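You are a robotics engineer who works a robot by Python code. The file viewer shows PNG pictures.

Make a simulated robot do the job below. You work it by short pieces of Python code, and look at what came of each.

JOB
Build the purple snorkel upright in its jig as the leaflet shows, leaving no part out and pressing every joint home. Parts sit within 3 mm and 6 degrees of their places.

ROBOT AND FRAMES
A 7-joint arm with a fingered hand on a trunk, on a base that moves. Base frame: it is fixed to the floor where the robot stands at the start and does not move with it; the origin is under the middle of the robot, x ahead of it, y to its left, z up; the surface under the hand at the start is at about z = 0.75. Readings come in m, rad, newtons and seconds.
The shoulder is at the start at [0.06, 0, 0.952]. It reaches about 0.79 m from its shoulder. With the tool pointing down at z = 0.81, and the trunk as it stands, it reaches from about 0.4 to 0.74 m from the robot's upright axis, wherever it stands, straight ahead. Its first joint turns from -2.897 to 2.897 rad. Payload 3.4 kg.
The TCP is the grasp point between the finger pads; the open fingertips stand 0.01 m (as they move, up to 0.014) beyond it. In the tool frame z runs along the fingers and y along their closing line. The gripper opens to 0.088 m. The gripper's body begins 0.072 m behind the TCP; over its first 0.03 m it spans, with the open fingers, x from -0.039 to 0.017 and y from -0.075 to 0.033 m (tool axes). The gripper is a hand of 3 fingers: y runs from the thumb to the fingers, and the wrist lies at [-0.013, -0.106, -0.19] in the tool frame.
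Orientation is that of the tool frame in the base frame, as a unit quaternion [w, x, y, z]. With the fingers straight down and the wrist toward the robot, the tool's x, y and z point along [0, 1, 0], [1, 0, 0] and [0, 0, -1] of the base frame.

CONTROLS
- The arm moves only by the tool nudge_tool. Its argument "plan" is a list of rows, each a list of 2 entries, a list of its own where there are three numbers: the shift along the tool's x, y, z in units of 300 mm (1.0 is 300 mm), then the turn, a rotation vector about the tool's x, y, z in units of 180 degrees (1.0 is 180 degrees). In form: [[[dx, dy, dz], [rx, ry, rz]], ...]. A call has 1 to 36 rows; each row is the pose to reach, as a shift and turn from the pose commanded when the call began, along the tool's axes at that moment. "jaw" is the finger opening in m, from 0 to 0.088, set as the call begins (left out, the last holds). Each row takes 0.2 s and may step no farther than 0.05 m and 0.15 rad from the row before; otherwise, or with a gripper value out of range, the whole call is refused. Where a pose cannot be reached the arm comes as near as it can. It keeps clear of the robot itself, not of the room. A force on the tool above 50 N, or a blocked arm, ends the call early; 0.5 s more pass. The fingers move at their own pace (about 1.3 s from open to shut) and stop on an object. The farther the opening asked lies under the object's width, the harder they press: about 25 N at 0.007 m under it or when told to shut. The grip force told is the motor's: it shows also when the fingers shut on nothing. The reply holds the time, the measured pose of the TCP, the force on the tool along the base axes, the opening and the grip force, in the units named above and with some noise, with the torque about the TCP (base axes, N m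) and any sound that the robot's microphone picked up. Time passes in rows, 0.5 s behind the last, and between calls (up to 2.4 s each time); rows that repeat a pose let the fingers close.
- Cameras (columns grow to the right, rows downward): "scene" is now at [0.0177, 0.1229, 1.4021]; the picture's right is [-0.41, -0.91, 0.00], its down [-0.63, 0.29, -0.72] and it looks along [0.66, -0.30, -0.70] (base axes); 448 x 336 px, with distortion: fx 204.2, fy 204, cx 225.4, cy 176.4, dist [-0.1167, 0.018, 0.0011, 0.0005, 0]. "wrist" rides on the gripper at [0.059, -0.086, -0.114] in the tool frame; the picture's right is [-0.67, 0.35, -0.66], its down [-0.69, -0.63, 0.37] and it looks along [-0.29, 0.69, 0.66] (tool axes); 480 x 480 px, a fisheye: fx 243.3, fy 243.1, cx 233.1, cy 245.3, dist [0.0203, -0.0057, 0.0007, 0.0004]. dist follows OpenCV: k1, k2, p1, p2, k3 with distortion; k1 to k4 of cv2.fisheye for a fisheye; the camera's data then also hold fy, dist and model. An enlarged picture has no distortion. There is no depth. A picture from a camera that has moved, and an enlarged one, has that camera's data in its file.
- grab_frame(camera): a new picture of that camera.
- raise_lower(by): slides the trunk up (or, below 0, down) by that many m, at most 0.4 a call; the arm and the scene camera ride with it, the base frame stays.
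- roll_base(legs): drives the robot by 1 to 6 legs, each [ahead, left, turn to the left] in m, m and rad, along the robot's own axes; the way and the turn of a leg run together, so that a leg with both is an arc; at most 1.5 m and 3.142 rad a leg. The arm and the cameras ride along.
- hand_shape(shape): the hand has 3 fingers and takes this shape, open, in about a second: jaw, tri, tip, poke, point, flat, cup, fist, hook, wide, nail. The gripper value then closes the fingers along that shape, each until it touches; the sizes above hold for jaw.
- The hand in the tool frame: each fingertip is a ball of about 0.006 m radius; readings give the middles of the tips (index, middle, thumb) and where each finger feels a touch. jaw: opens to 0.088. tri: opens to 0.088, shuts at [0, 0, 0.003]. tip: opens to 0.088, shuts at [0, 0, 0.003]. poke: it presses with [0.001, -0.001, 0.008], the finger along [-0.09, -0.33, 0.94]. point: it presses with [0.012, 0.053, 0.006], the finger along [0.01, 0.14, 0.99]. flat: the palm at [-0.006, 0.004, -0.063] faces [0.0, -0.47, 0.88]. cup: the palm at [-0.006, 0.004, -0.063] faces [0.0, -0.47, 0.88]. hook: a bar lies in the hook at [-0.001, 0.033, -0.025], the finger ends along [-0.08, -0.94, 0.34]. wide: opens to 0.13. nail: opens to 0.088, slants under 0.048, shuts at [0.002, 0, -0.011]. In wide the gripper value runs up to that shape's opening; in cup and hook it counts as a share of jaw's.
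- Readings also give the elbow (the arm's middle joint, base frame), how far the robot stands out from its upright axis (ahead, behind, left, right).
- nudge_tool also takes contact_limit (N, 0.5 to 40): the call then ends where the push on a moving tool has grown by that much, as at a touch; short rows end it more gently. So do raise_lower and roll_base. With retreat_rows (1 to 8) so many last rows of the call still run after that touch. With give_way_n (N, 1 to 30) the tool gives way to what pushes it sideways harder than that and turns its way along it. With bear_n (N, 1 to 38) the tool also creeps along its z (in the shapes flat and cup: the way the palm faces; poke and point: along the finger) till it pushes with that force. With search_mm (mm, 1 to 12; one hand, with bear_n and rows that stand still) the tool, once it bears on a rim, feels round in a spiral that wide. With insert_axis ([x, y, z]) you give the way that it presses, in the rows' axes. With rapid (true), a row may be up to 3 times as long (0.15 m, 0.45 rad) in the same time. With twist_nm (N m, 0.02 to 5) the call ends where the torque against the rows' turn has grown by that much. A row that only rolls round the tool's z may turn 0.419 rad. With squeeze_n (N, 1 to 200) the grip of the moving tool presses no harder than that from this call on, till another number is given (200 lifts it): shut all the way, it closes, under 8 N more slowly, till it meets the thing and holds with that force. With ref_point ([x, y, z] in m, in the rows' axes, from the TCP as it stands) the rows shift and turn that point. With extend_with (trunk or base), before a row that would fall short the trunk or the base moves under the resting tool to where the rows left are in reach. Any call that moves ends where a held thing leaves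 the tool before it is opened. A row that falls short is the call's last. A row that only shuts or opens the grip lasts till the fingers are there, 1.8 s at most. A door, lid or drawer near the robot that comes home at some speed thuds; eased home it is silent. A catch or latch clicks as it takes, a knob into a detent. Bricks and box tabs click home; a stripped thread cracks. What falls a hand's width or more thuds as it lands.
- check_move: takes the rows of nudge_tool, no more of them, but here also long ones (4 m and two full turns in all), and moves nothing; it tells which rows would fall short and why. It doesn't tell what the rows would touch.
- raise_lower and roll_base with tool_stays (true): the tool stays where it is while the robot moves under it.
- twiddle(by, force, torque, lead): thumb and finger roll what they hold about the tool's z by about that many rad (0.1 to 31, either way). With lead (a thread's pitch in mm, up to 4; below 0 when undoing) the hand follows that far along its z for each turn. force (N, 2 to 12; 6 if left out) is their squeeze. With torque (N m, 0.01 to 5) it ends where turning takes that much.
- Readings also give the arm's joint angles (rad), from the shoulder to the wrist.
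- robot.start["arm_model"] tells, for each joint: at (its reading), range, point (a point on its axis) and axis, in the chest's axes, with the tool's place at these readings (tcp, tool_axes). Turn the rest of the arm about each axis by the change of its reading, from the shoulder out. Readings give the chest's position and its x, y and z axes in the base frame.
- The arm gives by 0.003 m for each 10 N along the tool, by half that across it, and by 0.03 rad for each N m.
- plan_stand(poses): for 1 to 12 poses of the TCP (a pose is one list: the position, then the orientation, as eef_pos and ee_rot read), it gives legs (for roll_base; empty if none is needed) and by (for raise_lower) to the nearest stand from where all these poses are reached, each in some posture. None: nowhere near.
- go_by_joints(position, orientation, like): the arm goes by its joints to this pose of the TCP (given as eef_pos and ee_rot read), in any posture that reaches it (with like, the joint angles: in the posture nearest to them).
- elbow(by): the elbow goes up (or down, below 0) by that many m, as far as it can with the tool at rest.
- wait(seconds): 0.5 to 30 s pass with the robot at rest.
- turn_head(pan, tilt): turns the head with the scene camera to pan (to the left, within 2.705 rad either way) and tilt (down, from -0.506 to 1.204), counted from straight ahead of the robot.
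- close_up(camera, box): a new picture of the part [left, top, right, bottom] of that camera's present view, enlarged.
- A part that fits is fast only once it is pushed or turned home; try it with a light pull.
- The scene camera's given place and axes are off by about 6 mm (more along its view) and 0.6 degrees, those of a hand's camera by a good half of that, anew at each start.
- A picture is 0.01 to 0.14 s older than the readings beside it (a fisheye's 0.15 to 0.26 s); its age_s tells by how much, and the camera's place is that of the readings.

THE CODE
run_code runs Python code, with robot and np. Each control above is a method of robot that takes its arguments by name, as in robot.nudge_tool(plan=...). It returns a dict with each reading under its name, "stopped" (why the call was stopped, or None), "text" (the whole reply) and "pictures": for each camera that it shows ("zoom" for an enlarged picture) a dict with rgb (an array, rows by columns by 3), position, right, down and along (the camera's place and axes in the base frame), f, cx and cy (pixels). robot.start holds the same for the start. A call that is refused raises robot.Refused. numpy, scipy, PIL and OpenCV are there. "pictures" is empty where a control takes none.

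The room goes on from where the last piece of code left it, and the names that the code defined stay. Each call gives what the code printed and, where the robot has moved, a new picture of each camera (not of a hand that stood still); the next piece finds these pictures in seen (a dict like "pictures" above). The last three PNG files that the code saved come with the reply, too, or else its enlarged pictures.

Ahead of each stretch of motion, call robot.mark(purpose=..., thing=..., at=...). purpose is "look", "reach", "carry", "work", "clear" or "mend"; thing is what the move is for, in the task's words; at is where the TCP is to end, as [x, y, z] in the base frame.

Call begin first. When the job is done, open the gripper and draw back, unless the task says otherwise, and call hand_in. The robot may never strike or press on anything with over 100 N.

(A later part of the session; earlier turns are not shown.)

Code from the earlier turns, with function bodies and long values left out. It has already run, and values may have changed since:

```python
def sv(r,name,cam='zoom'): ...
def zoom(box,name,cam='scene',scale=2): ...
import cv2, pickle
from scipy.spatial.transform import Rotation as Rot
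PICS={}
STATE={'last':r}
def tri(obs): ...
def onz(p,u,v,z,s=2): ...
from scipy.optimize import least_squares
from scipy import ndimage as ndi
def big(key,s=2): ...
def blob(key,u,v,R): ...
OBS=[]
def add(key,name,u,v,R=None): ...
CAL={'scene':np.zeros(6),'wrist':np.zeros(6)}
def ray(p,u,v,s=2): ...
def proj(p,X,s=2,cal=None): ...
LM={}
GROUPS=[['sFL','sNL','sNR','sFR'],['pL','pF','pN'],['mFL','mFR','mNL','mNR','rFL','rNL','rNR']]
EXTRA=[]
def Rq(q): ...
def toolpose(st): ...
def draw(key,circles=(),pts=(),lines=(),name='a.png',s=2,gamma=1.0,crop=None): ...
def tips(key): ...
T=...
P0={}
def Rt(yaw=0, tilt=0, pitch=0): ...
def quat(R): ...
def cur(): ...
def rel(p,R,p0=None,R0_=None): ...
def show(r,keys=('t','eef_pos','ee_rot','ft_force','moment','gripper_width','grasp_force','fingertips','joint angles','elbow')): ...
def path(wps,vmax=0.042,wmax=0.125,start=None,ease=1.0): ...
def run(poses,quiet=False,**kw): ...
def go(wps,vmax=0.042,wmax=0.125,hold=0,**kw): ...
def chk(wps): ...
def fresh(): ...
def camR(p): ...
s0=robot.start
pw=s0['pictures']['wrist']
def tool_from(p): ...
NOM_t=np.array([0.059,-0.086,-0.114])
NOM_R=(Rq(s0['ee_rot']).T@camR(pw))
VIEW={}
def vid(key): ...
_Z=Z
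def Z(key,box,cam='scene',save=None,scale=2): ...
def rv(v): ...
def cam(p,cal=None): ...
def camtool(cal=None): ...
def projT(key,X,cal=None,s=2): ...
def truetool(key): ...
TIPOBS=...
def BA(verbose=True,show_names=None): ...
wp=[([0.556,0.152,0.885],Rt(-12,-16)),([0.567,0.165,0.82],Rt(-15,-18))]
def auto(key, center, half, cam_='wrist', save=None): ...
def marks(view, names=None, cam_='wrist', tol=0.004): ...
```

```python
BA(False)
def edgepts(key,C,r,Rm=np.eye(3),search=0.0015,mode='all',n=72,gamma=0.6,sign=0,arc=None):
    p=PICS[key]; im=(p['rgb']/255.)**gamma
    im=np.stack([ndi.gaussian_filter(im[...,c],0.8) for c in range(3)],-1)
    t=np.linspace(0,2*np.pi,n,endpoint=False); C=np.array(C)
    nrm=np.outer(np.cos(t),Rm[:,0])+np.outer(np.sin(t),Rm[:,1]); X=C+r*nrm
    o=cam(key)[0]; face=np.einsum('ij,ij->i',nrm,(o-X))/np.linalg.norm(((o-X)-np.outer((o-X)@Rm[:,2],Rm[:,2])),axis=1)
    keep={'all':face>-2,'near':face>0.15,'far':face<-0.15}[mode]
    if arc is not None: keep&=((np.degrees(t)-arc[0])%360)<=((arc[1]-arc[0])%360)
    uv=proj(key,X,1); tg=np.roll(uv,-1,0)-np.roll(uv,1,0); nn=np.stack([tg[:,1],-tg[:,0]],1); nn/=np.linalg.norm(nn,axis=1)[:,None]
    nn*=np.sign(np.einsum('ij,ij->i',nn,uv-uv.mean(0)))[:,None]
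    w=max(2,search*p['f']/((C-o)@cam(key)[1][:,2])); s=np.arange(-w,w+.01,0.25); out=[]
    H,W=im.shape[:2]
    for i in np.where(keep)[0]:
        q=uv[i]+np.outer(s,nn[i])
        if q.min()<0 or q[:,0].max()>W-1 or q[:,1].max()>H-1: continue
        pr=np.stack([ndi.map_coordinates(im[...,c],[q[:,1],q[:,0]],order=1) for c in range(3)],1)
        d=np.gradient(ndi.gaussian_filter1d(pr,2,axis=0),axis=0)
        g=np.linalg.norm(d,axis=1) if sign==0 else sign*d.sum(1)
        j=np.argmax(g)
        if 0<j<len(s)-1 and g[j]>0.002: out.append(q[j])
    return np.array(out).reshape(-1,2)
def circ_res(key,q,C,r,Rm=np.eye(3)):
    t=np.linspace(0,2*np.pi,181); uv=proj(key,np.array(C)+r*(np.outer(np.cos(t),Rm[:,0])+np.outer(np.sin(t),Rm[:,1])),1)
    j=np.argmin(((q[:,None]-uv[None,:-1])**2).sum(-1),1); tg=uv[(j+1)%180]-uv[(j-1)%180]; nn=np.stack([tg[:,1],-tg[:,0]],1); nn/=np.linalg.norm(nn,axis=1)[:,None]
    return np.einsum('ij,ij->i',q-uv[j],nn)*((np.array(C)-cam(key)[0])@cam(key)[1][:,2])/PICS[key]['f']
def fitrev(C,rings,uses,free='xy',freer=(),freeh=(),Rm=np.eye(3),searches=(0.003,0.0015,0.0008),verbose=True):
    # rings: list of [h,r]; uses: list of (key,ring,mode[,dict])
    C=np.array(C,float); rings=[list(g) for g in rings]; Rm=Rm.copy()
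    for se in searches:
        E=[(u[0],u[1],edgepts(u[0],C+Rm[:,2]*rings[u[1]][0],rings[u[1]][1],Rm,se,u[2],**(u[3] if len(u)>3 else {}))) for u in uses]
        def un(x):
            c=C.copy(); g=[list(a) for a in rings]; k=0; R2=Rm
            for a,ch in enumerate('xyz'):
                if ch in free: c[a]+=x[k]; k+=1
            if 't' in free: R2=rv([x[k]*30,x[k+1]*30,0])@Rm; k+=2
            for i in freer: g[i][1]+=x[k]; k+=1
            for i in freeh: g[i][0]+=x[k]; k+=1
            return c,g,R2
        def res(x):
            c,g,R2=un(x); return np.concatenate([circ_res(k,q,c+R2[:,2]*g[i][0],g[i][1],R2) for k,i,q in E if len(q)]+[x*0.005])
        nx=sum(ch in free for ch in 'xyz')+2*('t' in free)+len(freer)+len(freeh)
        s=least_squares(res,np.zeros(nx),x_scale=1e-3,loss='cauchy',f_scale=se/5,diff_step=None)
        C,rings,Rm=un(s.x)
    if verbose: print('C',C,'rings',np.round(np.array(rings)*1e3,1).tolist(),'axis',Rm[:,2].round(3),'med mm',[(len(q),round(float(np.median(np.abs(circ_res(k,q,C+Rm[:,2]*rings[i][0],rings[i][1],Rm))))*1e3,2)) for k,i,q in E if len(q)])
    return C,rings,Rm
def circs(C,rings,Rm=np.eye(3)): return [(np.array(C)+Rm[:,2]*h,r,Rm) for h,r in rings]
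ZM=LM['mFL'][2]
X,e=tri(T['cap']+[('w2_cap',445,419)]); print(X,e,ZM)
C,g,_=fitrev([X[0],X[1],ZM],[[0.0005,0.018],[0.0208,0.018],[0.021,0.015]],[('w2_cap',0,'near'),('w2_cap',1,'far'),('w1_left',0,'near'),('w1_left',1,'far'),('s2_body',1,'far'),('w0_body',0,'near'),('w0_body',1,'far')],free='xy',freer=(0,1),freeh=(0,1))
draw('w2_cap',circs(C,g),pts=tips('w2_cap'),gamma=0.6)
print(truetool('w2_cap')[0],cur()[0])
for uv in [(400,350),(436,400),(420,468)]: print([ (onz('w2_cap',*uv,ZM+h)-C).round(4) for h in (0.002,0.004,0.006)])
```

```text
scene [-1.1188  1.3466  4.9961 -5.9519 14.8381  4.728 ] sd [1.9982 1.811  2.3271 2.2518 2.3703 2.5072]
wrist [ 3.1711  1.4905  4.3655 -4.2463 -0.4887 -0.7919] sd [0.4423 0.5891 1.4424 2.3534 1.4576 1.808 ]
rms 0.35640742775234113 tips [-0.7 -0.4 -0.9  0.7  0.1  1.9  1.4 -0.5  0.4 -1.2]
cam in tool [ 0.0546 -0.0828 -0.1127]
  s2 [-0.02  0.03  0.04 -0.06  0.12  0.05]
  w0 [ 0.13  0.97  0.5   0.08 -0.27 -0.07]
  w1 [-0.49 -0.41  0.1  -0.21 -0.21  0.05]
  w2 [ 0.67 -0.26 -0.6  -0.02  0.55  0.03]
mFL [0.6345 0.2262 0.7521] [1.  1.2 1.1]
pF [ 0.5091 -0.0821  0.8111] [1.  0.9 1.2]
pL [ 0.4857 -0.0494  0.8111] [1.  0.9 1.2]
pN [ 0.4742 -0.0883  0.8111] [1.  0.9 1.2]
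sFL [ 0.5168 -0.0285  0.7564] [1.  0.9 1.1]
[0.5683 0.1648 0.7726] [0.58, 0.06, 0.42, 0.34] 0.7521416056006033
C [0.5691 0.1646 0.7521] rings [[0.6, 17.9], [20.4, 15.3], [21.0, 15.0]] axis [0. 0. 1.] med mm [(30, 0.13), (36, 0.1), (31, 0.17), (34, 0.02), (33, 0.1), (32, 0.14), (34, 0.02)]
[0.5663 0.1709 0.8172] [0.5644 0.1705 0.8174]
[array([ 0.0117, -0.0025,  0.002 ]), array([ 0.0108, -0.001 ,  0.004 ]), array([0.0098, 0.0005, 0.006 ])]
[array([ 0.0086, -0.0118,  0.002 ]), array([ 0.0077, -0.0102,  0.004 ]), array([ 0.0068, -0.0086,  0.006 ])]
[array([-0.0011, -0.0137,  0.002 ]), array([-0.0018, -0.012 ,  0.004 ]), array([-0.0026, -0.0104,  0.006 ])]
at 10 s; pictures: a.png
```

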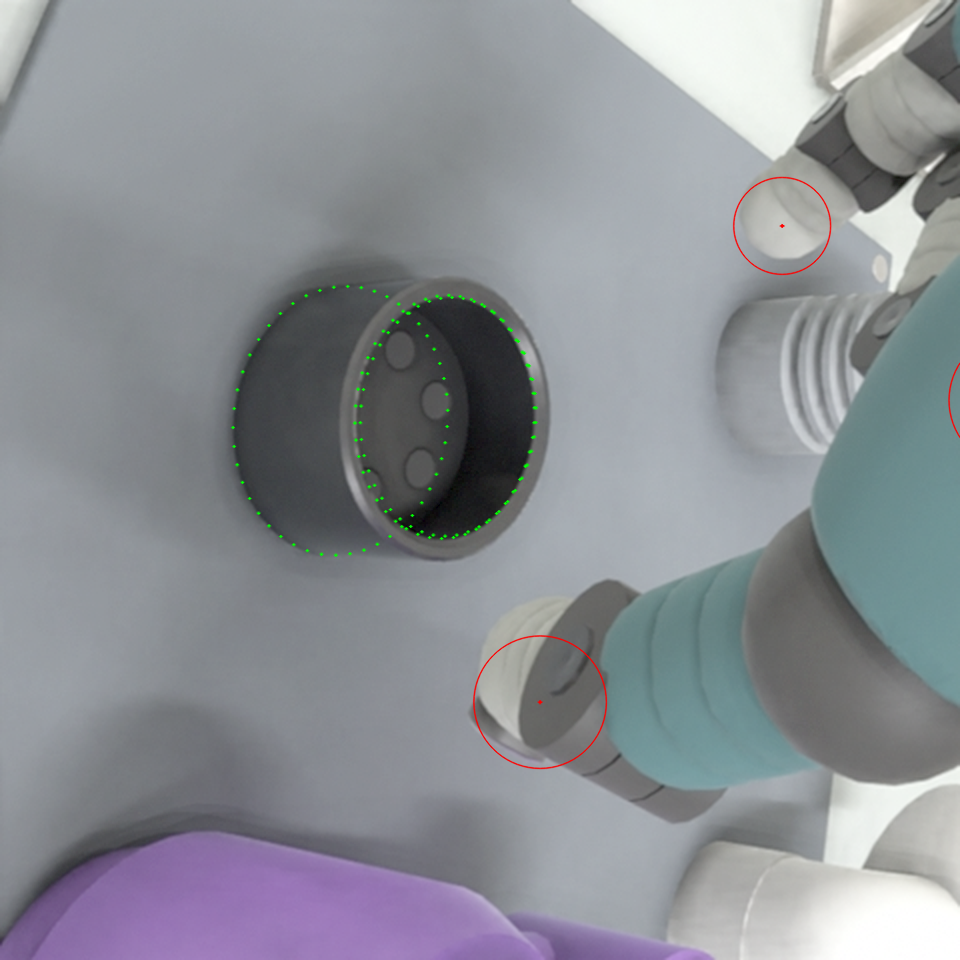

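```python
CAP=np.array([0.5689,0.1647,ZM])
def circum(a,b,c):
    A=2*np.array([b[:2]-a[:2],c[:2]-a[:2]]); B=np.array([b[:2]@b[:2]-a[:2]@a[:2],c[:2]@c[:2]-a[:2]@a[:2]]); return np.linalg.solve(A,B)
def jig():
    c=circum(LM['pL'],LM['pF'],LM['pN']); d=LM['sFR']+LM['sNR']-LM['sFL']-LM['sNL']
    return np.array([c[0],c[1],LM['sFL'][2]]),np.degrees(np.arctan2(d[1],d[0]))
JC,JA=jig(); print(JC,JA,np.linalg.norm((LM['pL']-JC)[:2]),[np.degrees(np.arctan2(*(LM[k]-JC)[1::-1]))-JA for k in['pL','pF','pN']])
C,g,_=fitrev(JC,[[0,0.025],[0.010,0.025],[0.010,0.0195],[0,0.0185]],[(k,i,m) for k in('w0_jig','w1_jig','s2_jig') for i,m in((0,'near'),(1,'near'),(2,'near'),(3,'far'))],free='xy',freer=(0,1,2,3),freeh=(1,2,3),searches=(0.002,0.001,0.0007))
draw('w0_jig',circs(C,g)+[(LM[k]-[0,0,0.003],0.0037) for k in('pL','pF','pN')],name='a.png'); draw('s2_jig',circs(C,g),name='b.png'); draw('w1_jig',circs(C,g)+[(LM[k]-[0,0,0.003],0.0037) for k in('pL','pF','pN')],name='c.png')
```

```text
[ 0.4893 -0.0716  0.7564] -80.28260857880007 0.022478064208576377 [np.float64(179.4539412525951), np.float64(52.48508174592578), np.float64(-51.61934096934603)]
C [ 0.4897 -0.0718  0.7564] rings [[0.0, 26.2], [11.8, 26.1], [9.1, 18.3], [-0.8, 18.6]] axis [0. 0. 1.] med mm [(30, 0.04), (30, 0.04), (26, 0.23), (32, 0.23), (29, 0.09), (27, 0.08), (23, 0.38), (30, 0.06), (31, 0.1), (31, 0.01), (28, 0.13), (29, 0.09)]
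at 10 s; pictures: a.png, b.png, c.png
```

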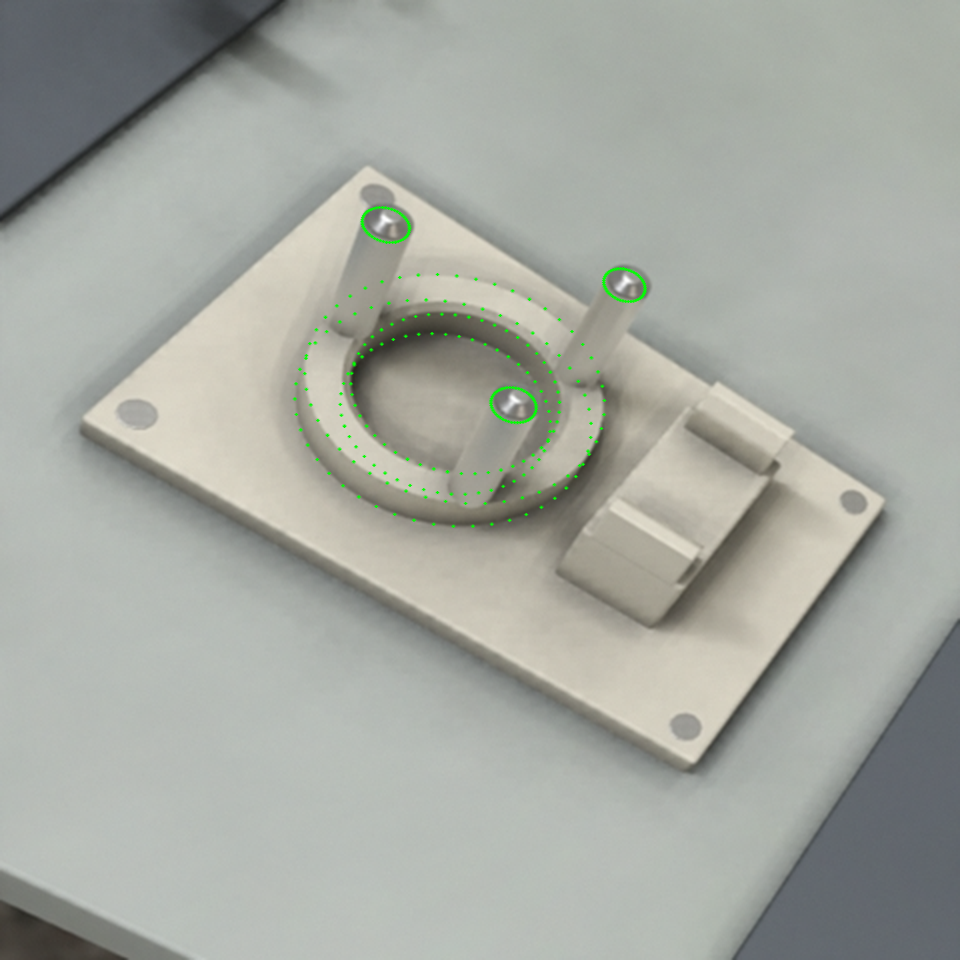

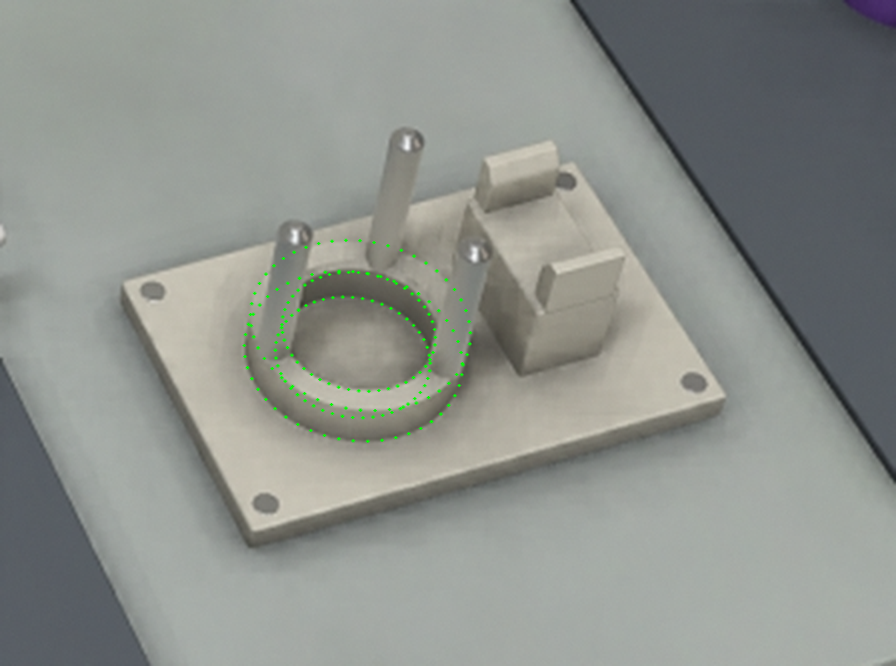

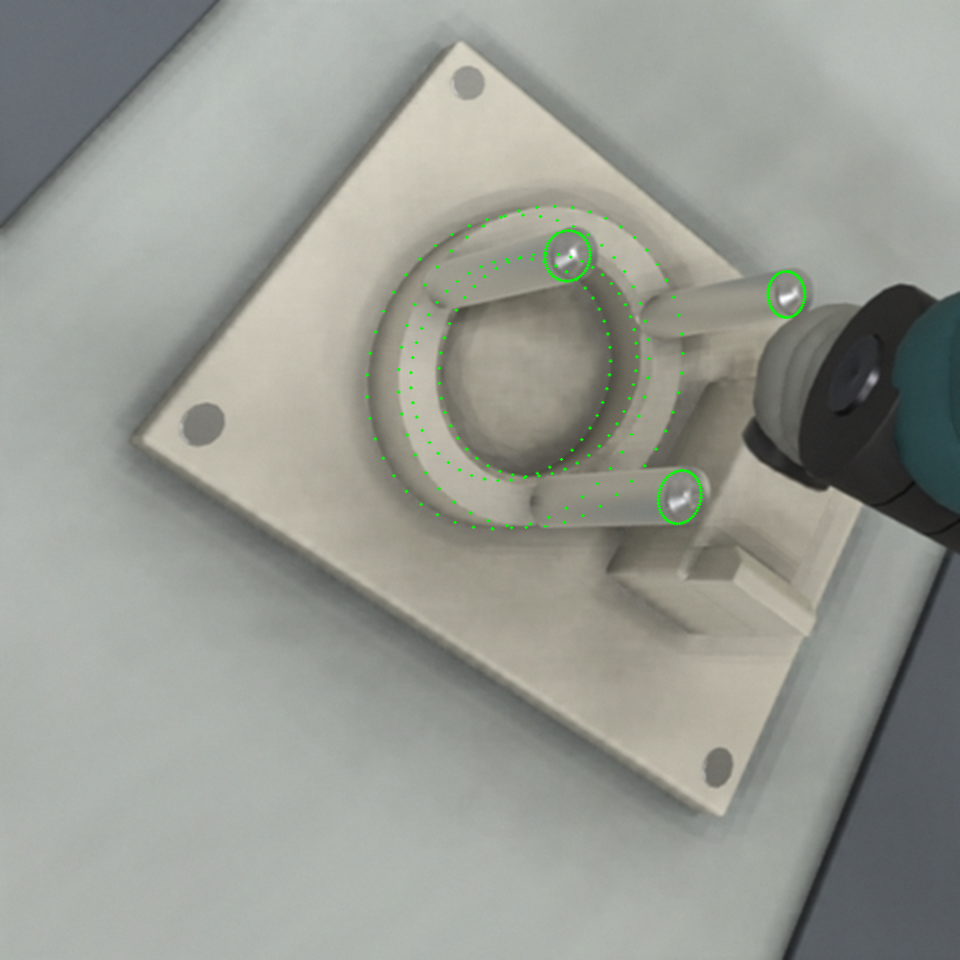

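```python
OFF=np.zeros(3)
def cur():
    p,R=toolpose(STATE['last']); return p+OFF,R
def sync(key):
    global OFF
    OFF=truetool(key)[0]-np.array(PICS[key]['state']['eef_pos']); print('OFF mm',OFF*1e3,'rot diff deg',np.degrees(Rot.from_matrix(truetool(key)[1]@Rq(PICS[key]['state']['ee_rot']).T).as_rotvec()))
sync('w2_cap')
def still(n=1,**kw): return run([cur()]*n,**kw)
R=Rt(-15,-18); G=CAP+[0,0,0.0163]-R@[0,0,0.003]
robot.mark(purpose='reach',thing='black purge cap',at=list(map(float,G)))
r=go([(G+[0,0,0.022],R),(G,R)],vmax=0.02,hold=1)
auto('w3_cap',CAP+[0,0,0.015],0.045); sync('w3_cap'); print(cur()[0]-G)
draw('w3_cap',circs(CAP,[[0,0.018],[0.0205,0.018]]),pts=tips('w3_cap'),gamma=0.7)
```

```text
OFF mm [ 1.8808  0.4213 -0.2265] rot diff deg [-0.033   0.0608  0.0597]
t: 10.7
eef_pos: [0.568, 0.1651, 0.7722]
ee_rot: [0.096, 0.783, 0.603, -0.122]
ft_force: [0.1, -0.1, -0.6]
moment: [0.0, 0.01, -0.01]
gripper_width: 0.0508
grasp_force: 0.1
fingertips: [[0.0001, 0.0324, 0.003], [-0.0079, -0.0033, -0.0389], [0.0001, -0.033, 0.0019]]
joint angles: [-0.291, 0.805, 0.319, 1.422, -1.15, 0.969, 1.354]
elbow: [0.258, 0.0709, 1.109]
joints allow a turn about the tool's z of: [0.873, -1.92]
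rows 5 err mm [ 0.7409 -0.0742  0.6787] deg [ 0.0944 -0.2149  0.2299]
OFF mm [ 0.6799  0.0347 -0.2925] rot diff deg [ 0.1229  0.2012 -0.0586]
[-0.0005 -0.0005  0.0006]
at 11 s; pictures: scene, wrist, a.png
```

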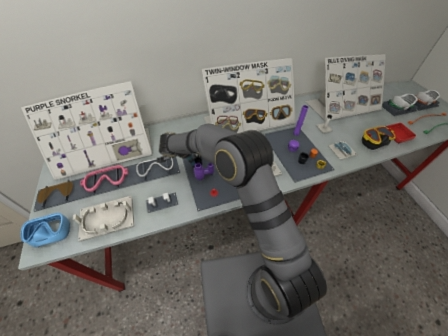

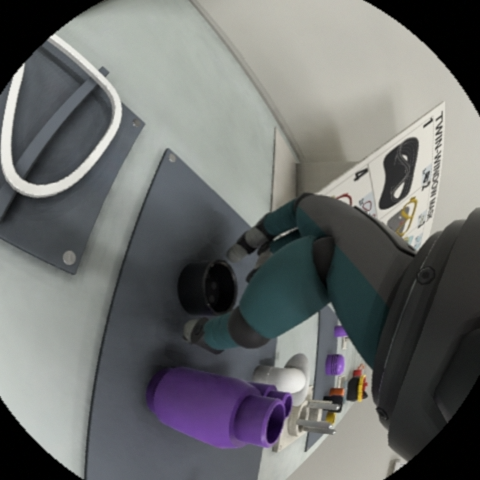

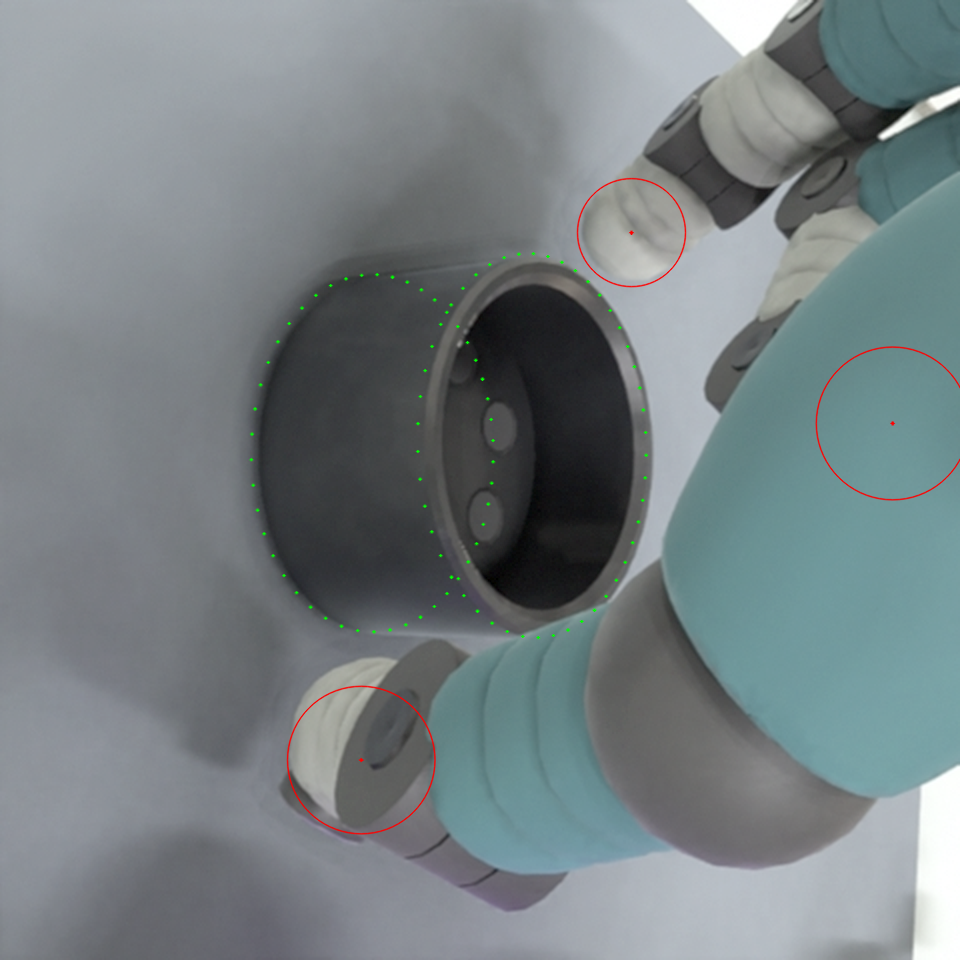

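```python
r=still(1,jaw=0.0,squeeze_n=10)
auto('w4_cap',CAP+[0,0,0.015],0.045); sync('w4_cap')
draw('w4_cap',circs(CAP,[[0,0.018],[0.0205,0.018]]),pts=tips('w4_cap'),gamma=0.7)
```

```text
t: 12.1
eef_pos: [0.568, 0.1649, 0.7721]
ee_rot: [0.096, 0.783, 0.603, -0.122]
ft_force: [0.4, 0.3, 0.2]
mean force: [-0.22, 0.03, 0.12]
moment: [-0.01, 0.03, 0.07]
gripper_width: 0.0327
grasp_force: 10.0
fingertips: [[0.0016, 0.0198, 0.0027], [-0.0078, -0.0036, -0.0416], [0.0002, -0.0234, 0.0026]]
touch: [[-0.0002, 0.0167, 0.0029], -, [0.001, -0.0184, 0.0017]]
joint angles: [-0.291, 0.805, 0.319, 1.422, -1.15, 0.969, 1.354]
elbow: [0.258, 0.0709, 1.109]
joints allow a turn about the tool's z of: [0.873, -1.92]
rows 1 err mm [ 0.  -0.2 -0.1] deg [0. 0. 0.]
OFF mm [ 0.7768 -0.0781 -0.2789] rot diff deg [ 0.1119  0.2083 -0.0543]
at 12 s; pictures: scene, wrist, a.png
```

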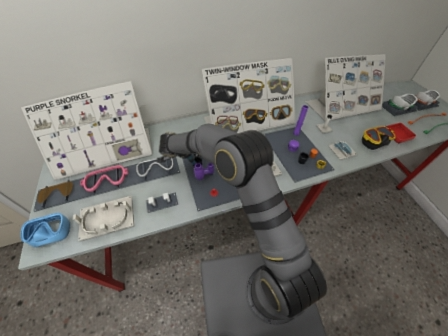

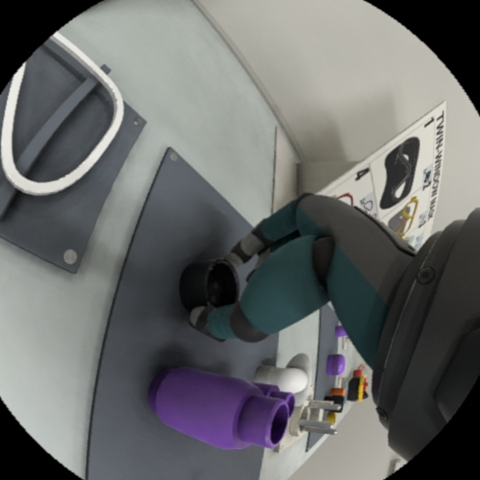

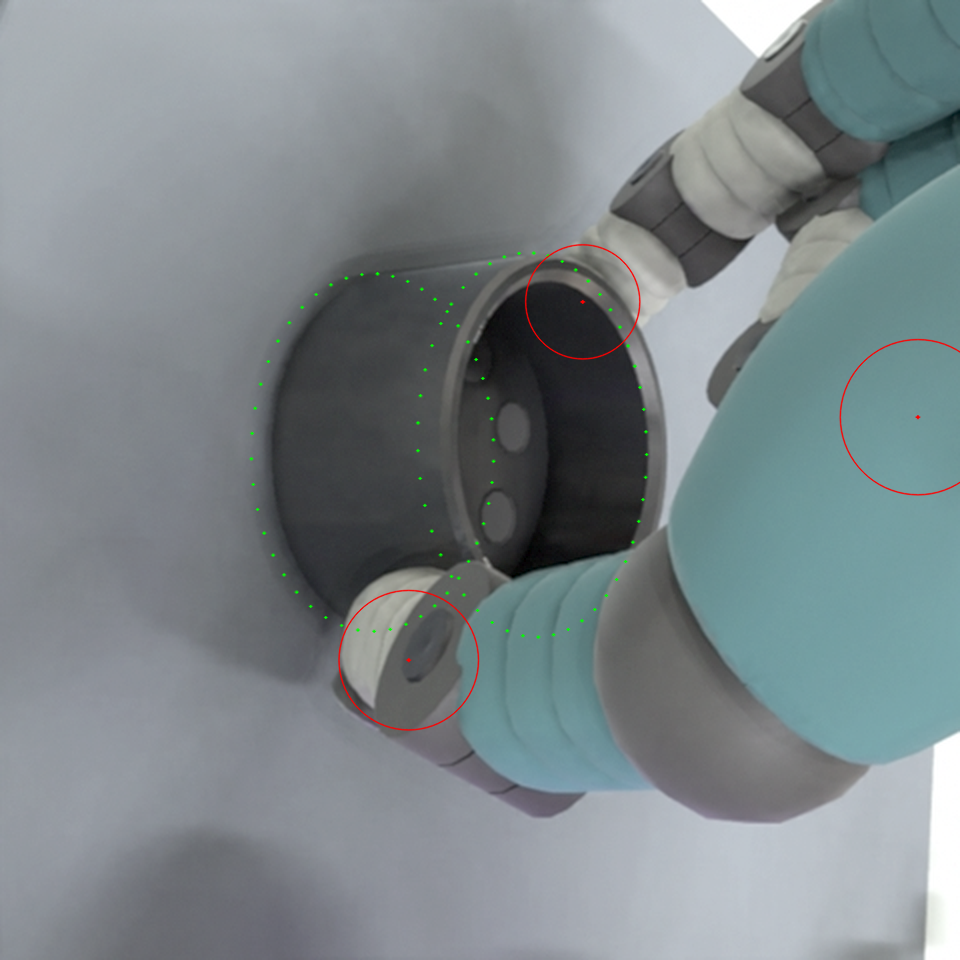

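```python
JC=np.array([0.4895,-0.0717,0.7564]); PSI=JA+90
p,R=cur()
RJ=Rt(PSI,-18)
robot.mark(purpose='carry',thing='black purge cap',at=[float(JC[0]),float(JC[1]),0.777])
wp=[(p+[0,0,0.05],R),(p+[-0.015,-0.04,0.105],Rt(-10,-18)),([JC[0]+0.01,JC[1]+0.05,0.878],Rt(PSI-3,-18)),([JC[0],JC[1]+0.003,0.845],RJ)]
r=go(wp,hold=1)
marks('w5'); auto('w5_cap',[JC[0],JC[1],0.81],0.06,save='a.png');
```

```text
t: 14.8
eef_pos: [0.4901, -0.0696, 0.8469]
ee_rot: [0.121, 0.638, 0.753, -0.103]
ft_force: [0.7, -0.3, -0.1]
moment: [0.02, 0.0, 0.0]
gripper_width: 0.0308
grasp_force: 10.1
fingertips: [[0.0016, 0.0198, 0.0027], [-0.0081, -0.0022, -0.0491], [0.0001, -0.0212, 0.0019]]
touch: [[0.0003, 0.0171, 0.0032], -, [0.0018, -0.0177, 0.0017]]
joint angles: [0.405, 0.106, 0.284, 2.175, -0.532, 0.18, 0.086]
elbow: [0.1207, -0.0173, 1.2067]
joints allow a turn about the tool's z of: [0.0, 0.0]
rows 11 err mm [ 1.3768 -0.9781  1.6211] deg [-0.2956 -0.0079 -0.2717]
[('mFL', [1.1, 0.6], 0.82), ('mFR', [1.7, 0.2], 0.88), ('sFL', [0.8, -0.0], 0.92), ('sNL', [0.5, 0.1], 0.96), ('sNR', [0.6, -0.7], 0.93), ('tFL', [1.7, -3.8], 0.91), ('tNL', [0.9, -3.4], 0.88)]
at 15 s; pictures: scene, wrist, a.png
```

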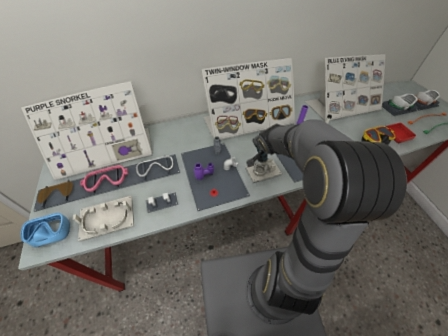

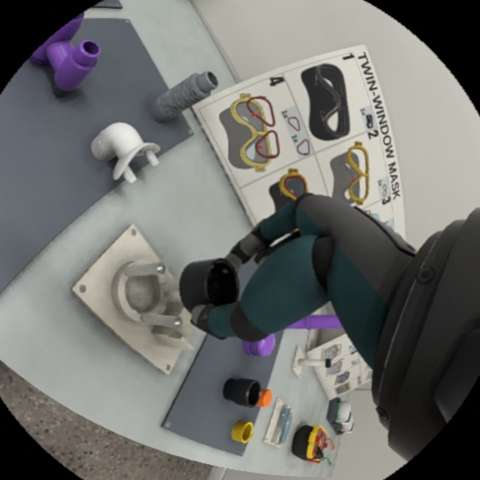

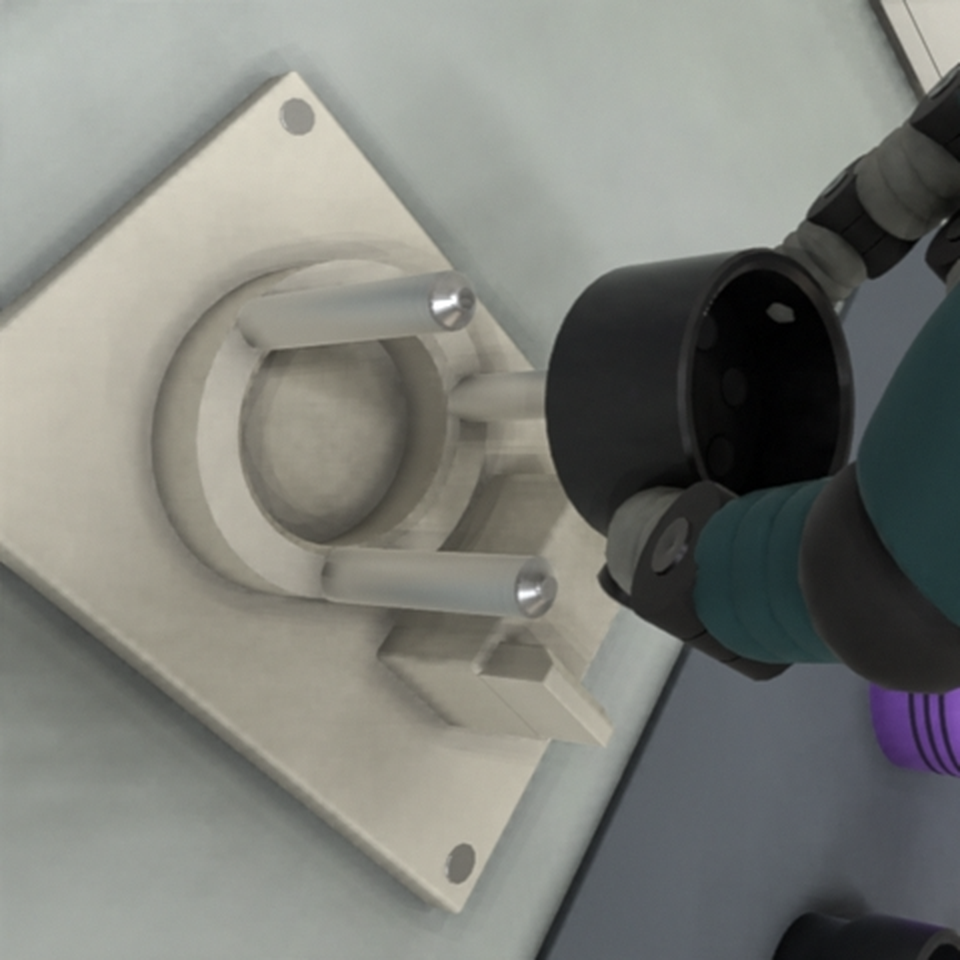

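```python
add('w5_cap','pL',462,299); add('w5_cap','pN',546,587)
BA(False); sync('w5_cap')
JC,JA=jig(); print(JC,JA)
Cj,g,_=fitrev(JC,[[0,0.0262],[0.012,0.0262],[-0.0005,0.0185]],[(k,i,m) for k in('w0_jig','w1_jig','s2_jig','w5_cap') for i,m in((0,'near'),(1,'near'),(2,'far'))],free='xy',freer=(0,1,2),freeh=(1,),searches=(0.001,0.0007))
p,R=cur(); C0=p+R@[0.001,-0.0003,0.0027]-[0,0,0.0165]; print(C0)
auto('w5_held',C0+[0,0,0.01],0.03)
auto('s5_held',C0-[0,0,0.02],0.06,cam_='scene')
rings=[[0.0004,0.0179],[0.0198,0.0179],[0.0205,0.0153]]
C,g,Rm=fitrev(C0,rings,[('w5_held',0,'near'),('w5_held',1,'far',dict(arc=(-80,-10))),('w5_held',2,'all')],free='xyzt',searches=(0.002,0.001,0.0007))
print('in tool',R.T@(C+Rm[:,2]*0.0165-p))
draw('w5_held',circs(C,g,Rm),gamma=0.5,name='a.png'); draw('s5_held',circs(C,g,Rm)+circs(Cj,[[0,0.0262],[0.012,0.0262]]),gamma=0.7,name='b.png')
```

```text
scene [-1.2242  1.1538  4.9887 -5.8467 14.7576  5.0403] sd [1.9645 1.7267 2.2917 2.1283 2.3053 2.4095]
wrist [ 3.1831  1.5121  4.2397 -3.9565 -0.683  -0.2799] sd [0.4254 0.5812 1.4162 2.2602 1.3006 1.6724]
rms 0.3829528131248774 tips [-0.7 -0.4 -0.9  0.6  0.1  1.9  1.5 -0.5  0.4 -1.2]
cam in tool [ 0.0546 -0.0829 -0.1127]
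  s2 [-0.02  0.02  0.04 -0.06  0.12  0.05]
  w0 [ 0.08  0.77  0.51 -0.13 -0.15 -0.16]
  w1 [-0.36 -0.67 -0.02 -0.53  0.07 -0.09]
  w2 [ 1.04 -0.35 -0.79 -0.17  0.67 -0.1 ]
  w5 [-0.41  0.4   0.23  0.72 -0.56  0.39]
mFL [0.6345 0.2263 0.7526] [1.  1.2 1. ]
pF [ 0.509  -0.0818  0.8117] [1.  0.8 1.1]
pL [ 0.4857 -0.0492  0.8117] [0.9 0.8 1. ]
pN [ 0.4743 -0.0881  0.8117] [1.  0.8 1. ]
sFL [ 0.5167 -0.0283  0.7568] [0.9 0.8 1. ]
OFF mm [-0.4269 -0.121  -0.6284] rot diff deg [ 0.0432 -0.0167  0.0819]
[ 0.4892 -0.0713  0.7568] -80.2783555739912
C [ 0.4897 -0.0716  0.7568] rings [[0.0, 26.3], [11.8, 26.1], [-0.5, 18.4]] axis [0. 0. 1.] med mm [(30, 0.06), (30, 0.05), (32, 0.23), (29, 0.09), (27, 0.11), (30, 0.06), (31, 0.04), (31, 0.0), (29, 0.08), (28, 0.07), (26, 0.1), (29, 0.18)]
[ 0.4894 -0.0697  0.8269]
C [ 0.49   -0.0701  0.8285] rings [[0.4, 17.9], [19.8, 17.9], [20.5, 15.3]] axis [0.01  0.011 1.   ] med mm [(27, 0.01), (15, 0.53), (63, 0.02)]
in tool [0.0001 0.0004 0.0013]
at 15 s; pictures: a.png, b.png
```

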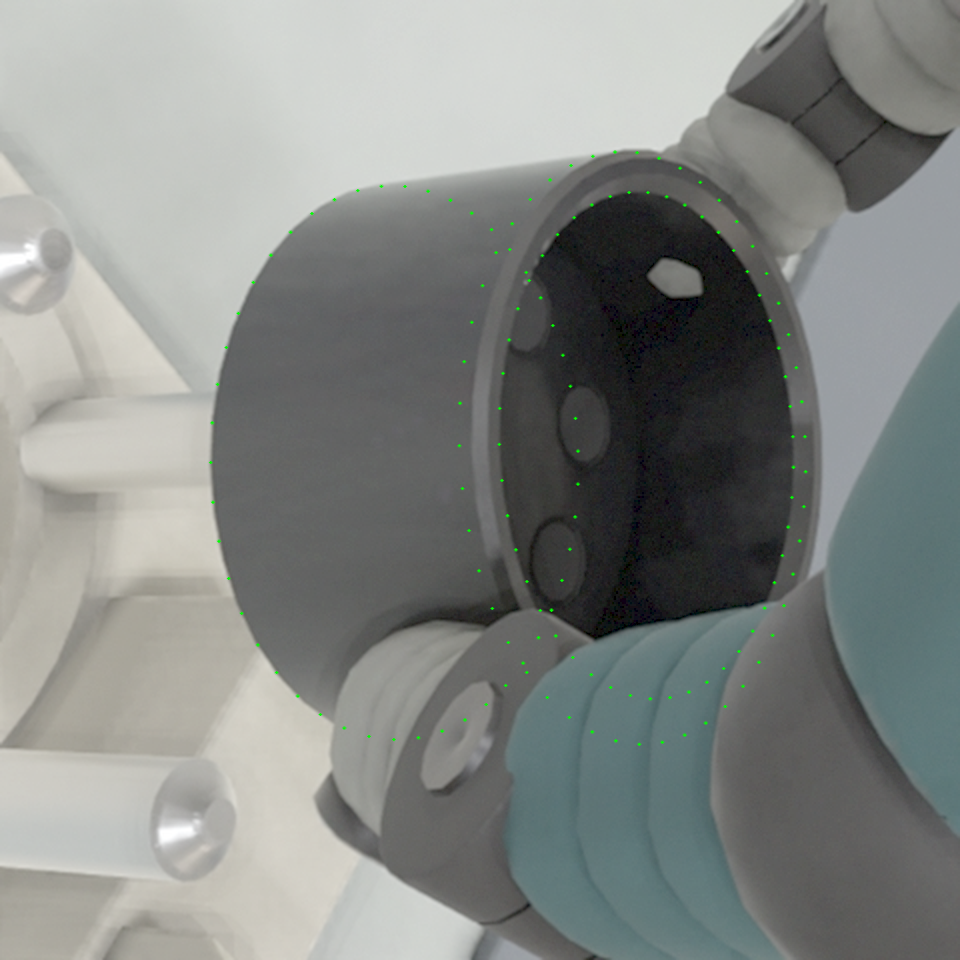

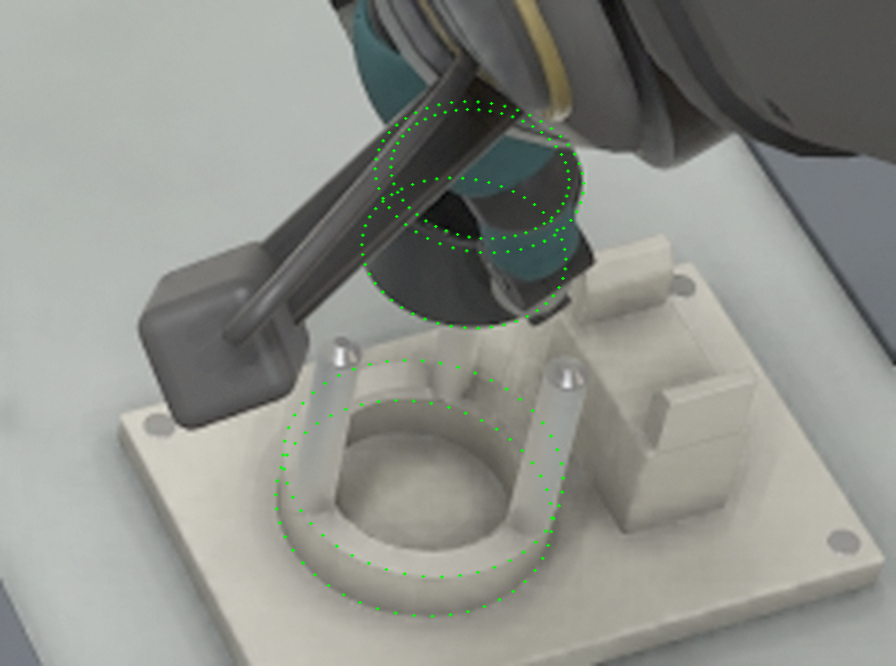

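```python
JC=np.array([0.4896,-0.0715,0.7568])
p,R=cur(); d=JC-C; print(d)
tgt=p+d
ps=[(p+[d[0],d[1],-0.006],R)]+[(p+[d[0],d[1],z],R) for z in np.linspace(-0.012,d[2]-0.001,7)]
p0,R0_=cur(); print(robot.check_move(plan=[rel(a,b) for a,b in ps])['text'])
r=run(ps,contact_limit=4)
print(r['stopped'], 'cap bottom z',C[2]+cur()[0][2]-p[2])
auto('w6_jig',JC+[0,0,0.025],0.05,save='a.png'); auto('s6_jig',JC+[0,0,0.025],0.06,cam_='scene',save='b.png');
```

```text
[-0.0004 -0.0014 -0.0717]
every row is in reach
fingertips at the last pose, as now bent (base frame): [[0.508, -0.067, 0.771], [0.485, -0.063, 0.823], [0.466, -0.075, 0.772]]
t: 18.3
eef_pos: [0.4879, -0.0709, 0.7848]
ee_rot: [0.121, 0.638, 0.753, -0.103]
ft_force: [0.5, -1.7, 0.7]
moment: [-0.02, -0.01, -0.01]
gripper_width: 0.0309
grasp_force: 10.1
fingertips: [[0.0003, 0.0203, 0.0023], [-0.0081, -0.0022, -0.0491], [0.0001, -0.0212, 0.0019]]
touch: [[-0.0004, 0.0171, 0.0032], -, [0.0012, -0.0188, 0.0021]]
joint angles: [-0.426, 0.321, -0.592, 2.217, -0.953, -0.096, 0.632]
elbow: [0.1684, 0.0271, 1.1907]
joints allow a turn about the tool's z of: [3.665, 0.0]
stopped in row 8: the force on the tool changed by as much as was asked; the commanded pose now lies on the row's line, as far along as the tool got
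rows 8 err mm [-1.8262  0.0901 10.5968] deg [0. 0. 0.]
stopped in row 8: the force on the tool changed by as much as was asked; the commanded pose now lies on the row's line, as far along as the tool got cap bottom z 0.7663967720665148
at 18 s; pictures: scene, wrist, a.png, b.png
```

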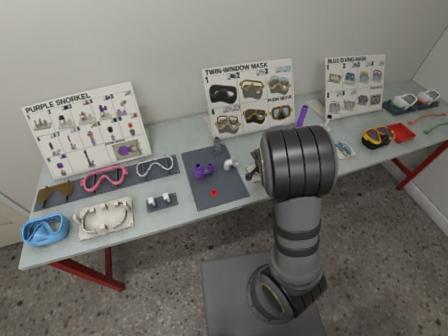

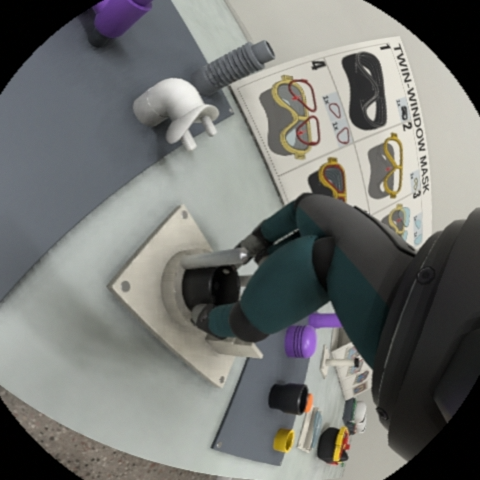

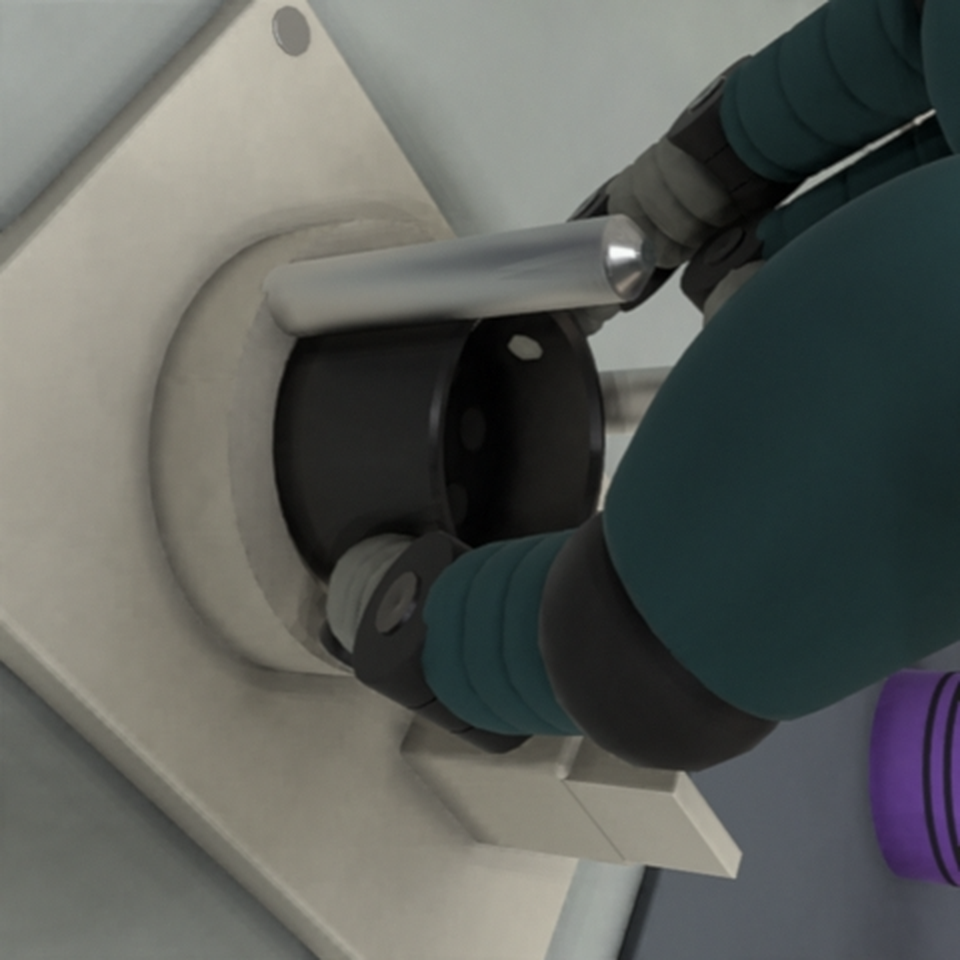

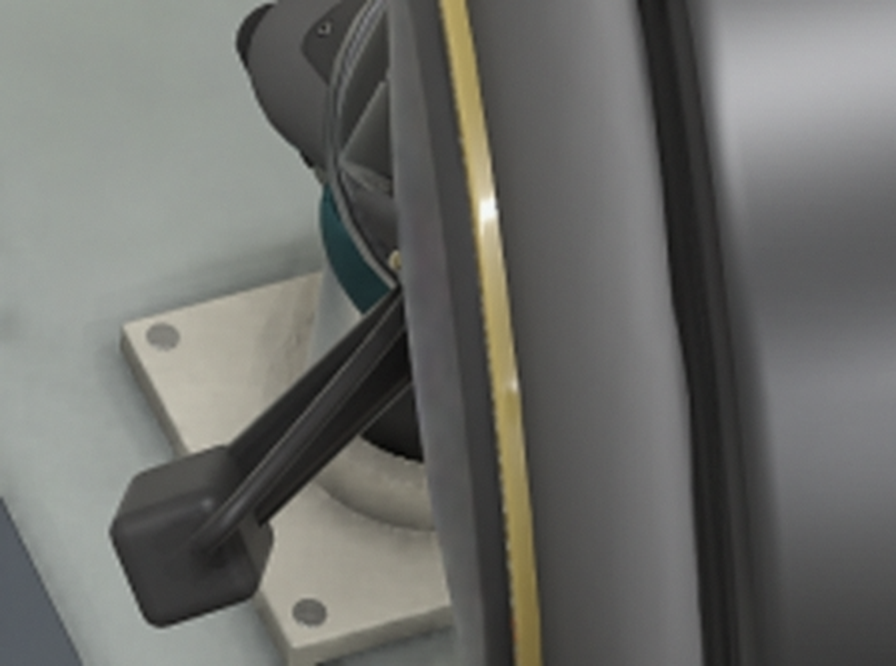

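```python
marks('w6',['sFL','sNL','sNR','mFR','rNL','rNR','mNR']); add('w6_jig','pL',638,259)
BA(False); sync('w6_jig')
JC2,JA=jig()
Cj,g,_=fitrev(JC2,[[0,0.0262],[0.0118,0.0262]],[('w6_jig',0,'near'),('w6_jig',1,'near'),('w5_cap',0,'near'),('w5_cap',1,'near'),('w1_jig',0,'near'),('w1_jig',1,'near')],free='xy',searches=(0.001,0.0007))
p2,R2=cur(); C0=C+(p2-p)
auto('w6_held',C0+[0,0,0.01],0.03)
C2,g2,Rm2=fitrev(C0,rings,[('w6_held',2,'all')],free='xyz',searches=(0.0015,0.001,0.0007))
print(C0,C2-Cj)
draw('w6_held',circs(C2,g2,Rm2)+circs(Cj,[[0.0118,0.0262],[0.0118,0.02]]),gamma=0.5,name='a.png')
```

```text
[('sFL', [-0.3, 0.1], 0.88), ('sNL', [0.3, 0.2], 0.96), ('sNR', [0.3, 0.8], 0.92), ('mFR', [-1.0, -0.4], 0.91)]
scene [-1.345   1.387   4.684  -5.6508 14.73    5.0447] sd [1.9576 1.7115 2.29   2.0985 2.2793 2.3553]
wrist [ 3.2148  1.4928  4.0206 -3.8418 -0.7916 -0.1631] sd [0.4216 0.5761 1.4157 2.1783 1.2481 1.6142]
rms 0.38687679212065484 tips [-0.7 -0.3 -0.9  0.6  0.1  2.   1.6 -0.6  0.4 -1.1]
cam in tool [ 0.0547 -0.083  -0.1129]
  s2 [-0.03  0.03  0.03 -0.05  0.12  0.05]
  w0 [ 0.16  0.89  0.62 -0.13 -0.09 -0.25]
  w1 [-0.43 -0.72  0.17 -0.58  0.14 -0.19]
  w2 [ 0.88 -0.49 -0.7  -0.09  0.64 -0.13]
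  w5 [-0.55  0.36  0.48  0.68 -0.42  0.33]
  w6 [ 0.22  0.12 -0.68  0.01 -0.22  0.26]
mFL [0.6347 0.2265 0.7524] [1.  1.1 0.9]
pF [ 0.5092 -0.0818  0.8114] [1.  0.8 1. ]
pL [ 0.4858 -0.0492  0.8114] [0.9 0.8 1. ]
pN [ 0.4744 -0.0881  0.8114] [1.  0.8 1. ]
sFL [ 0.5169 -0.0282  0.7565] [0.9 0.8 1. ]
OFF mm [ 0.9764 -0.1753 -2.9231] rot diff deg [-0.0134 -0.0031  0.0189]
C [ 0.4899 -0.0715  0.7565] rings [[0.0, 26.2], [11.8, 26.2]] axis [0. 0. 1.] med mm [(28, 0.17), (26, 0.14), (28, 0.13), (26, 0.06), (29, 0.07), (27, 0.14)]
C [ 0.4924 -0.0728  0.7628] rings [[0.4, 17.9], [19.8, 17.9], [20.5, 15.3]] axis [0. 0. 1.] med mm [(55, 0.15)]
[ 0.4892 -0.0715  0.7641] [ 0.0025 -0.0013  0.0063]
at 18 s; pictures: a.png
```

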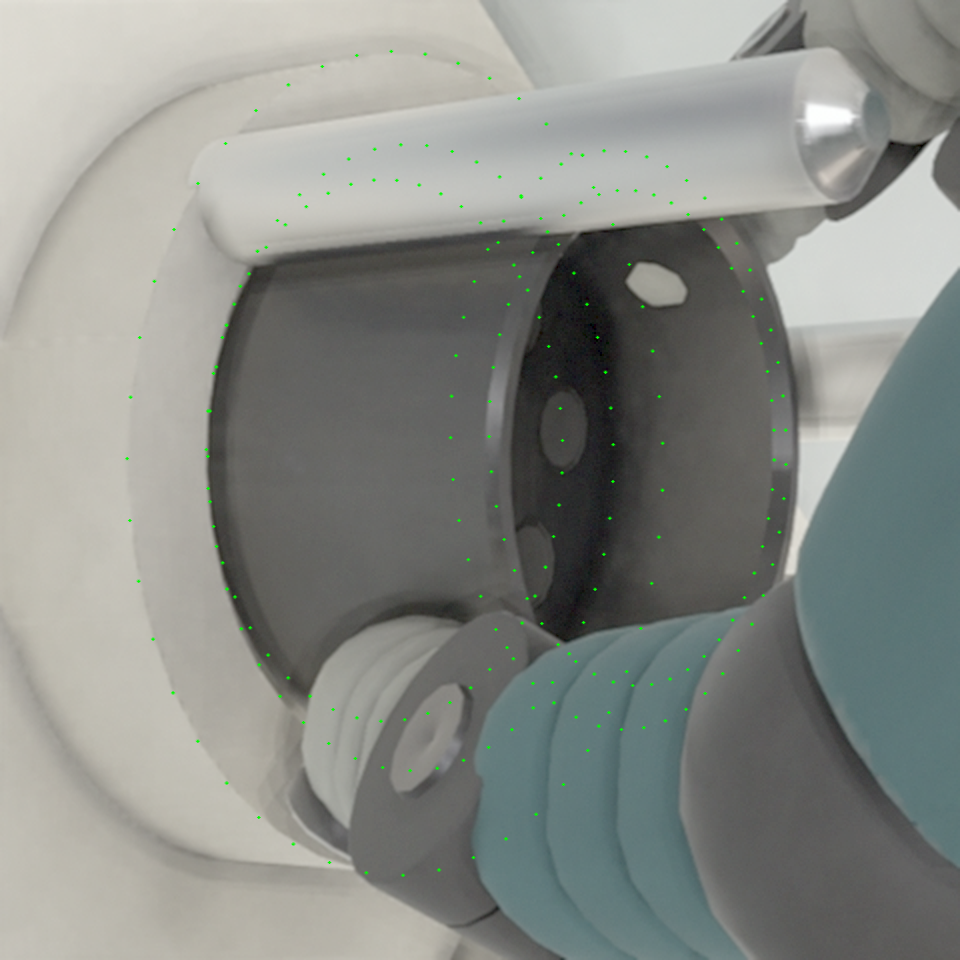

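```python
p,R=cur()
ps=[(p+[0.0005,-0.0008,-0.002],R),(p+[0.0005,-0.0008,-0.005],R),(p+[0.0005,-0.0008,-0.0075],R),(p+[0.0005,-0.0008,-0.009],R)]
r=run(ps,contact_limit=5)
auto('w7_held',JC+[0,0,0.015],0.035); sync('w7_held'); print(cur()[0]-p)
draw('w7_held',circs(Cj,rings)+circs(Cj,[[0.0118,0.0262],[0.0118,0.02]]),gamma=0.5,name='a.png')
```

```text
t: 19.5
eef_pos: [0.4882, -0.0708, 0.7811]
ee_rot: [0.121, 0.638, 0.753, -0.104]
ft_force: [-0.6, 0.9, 2.0]
moment: [0.01, 0.04, -0.02]
gripper_width: 0.0309
grasp_force: 9.7
fingertips: [[0.0003, 0.0203, 0.0023], [-0.0081, -0.0022, -0.0491], [0.0011, -0.0216, 0.0023]]
touch: [[-0.0004, 0.017, 0.0026], -, [0.0028, -0.0202, 0.0034]]
joint angles: [-0.429, 0.339, -0.599, 2.213, -0.942, -0.108, 0.627]
elbow: [0.1713, 0.0295, 1.1848]
joints allow a turn about the tool's z of: [3.665, 0.0]
stopped in row 4: the force on the tool changed by as much as was asked; the commanded pose now lies on the row's line, as far along as the tool got
rows 4 err mm [-0.2  0.9  5.3] deg [-0.0863  0.0732 -0.0139]
OFF mm [ 1.2946 -2.0007 -1.4458] rot diff deg [ 0.0861 -0.0366  0.1012]
[ 0.0006 -0.0017 -0.0022]
at 19 s; pictures: scene, wrist, a.png
```

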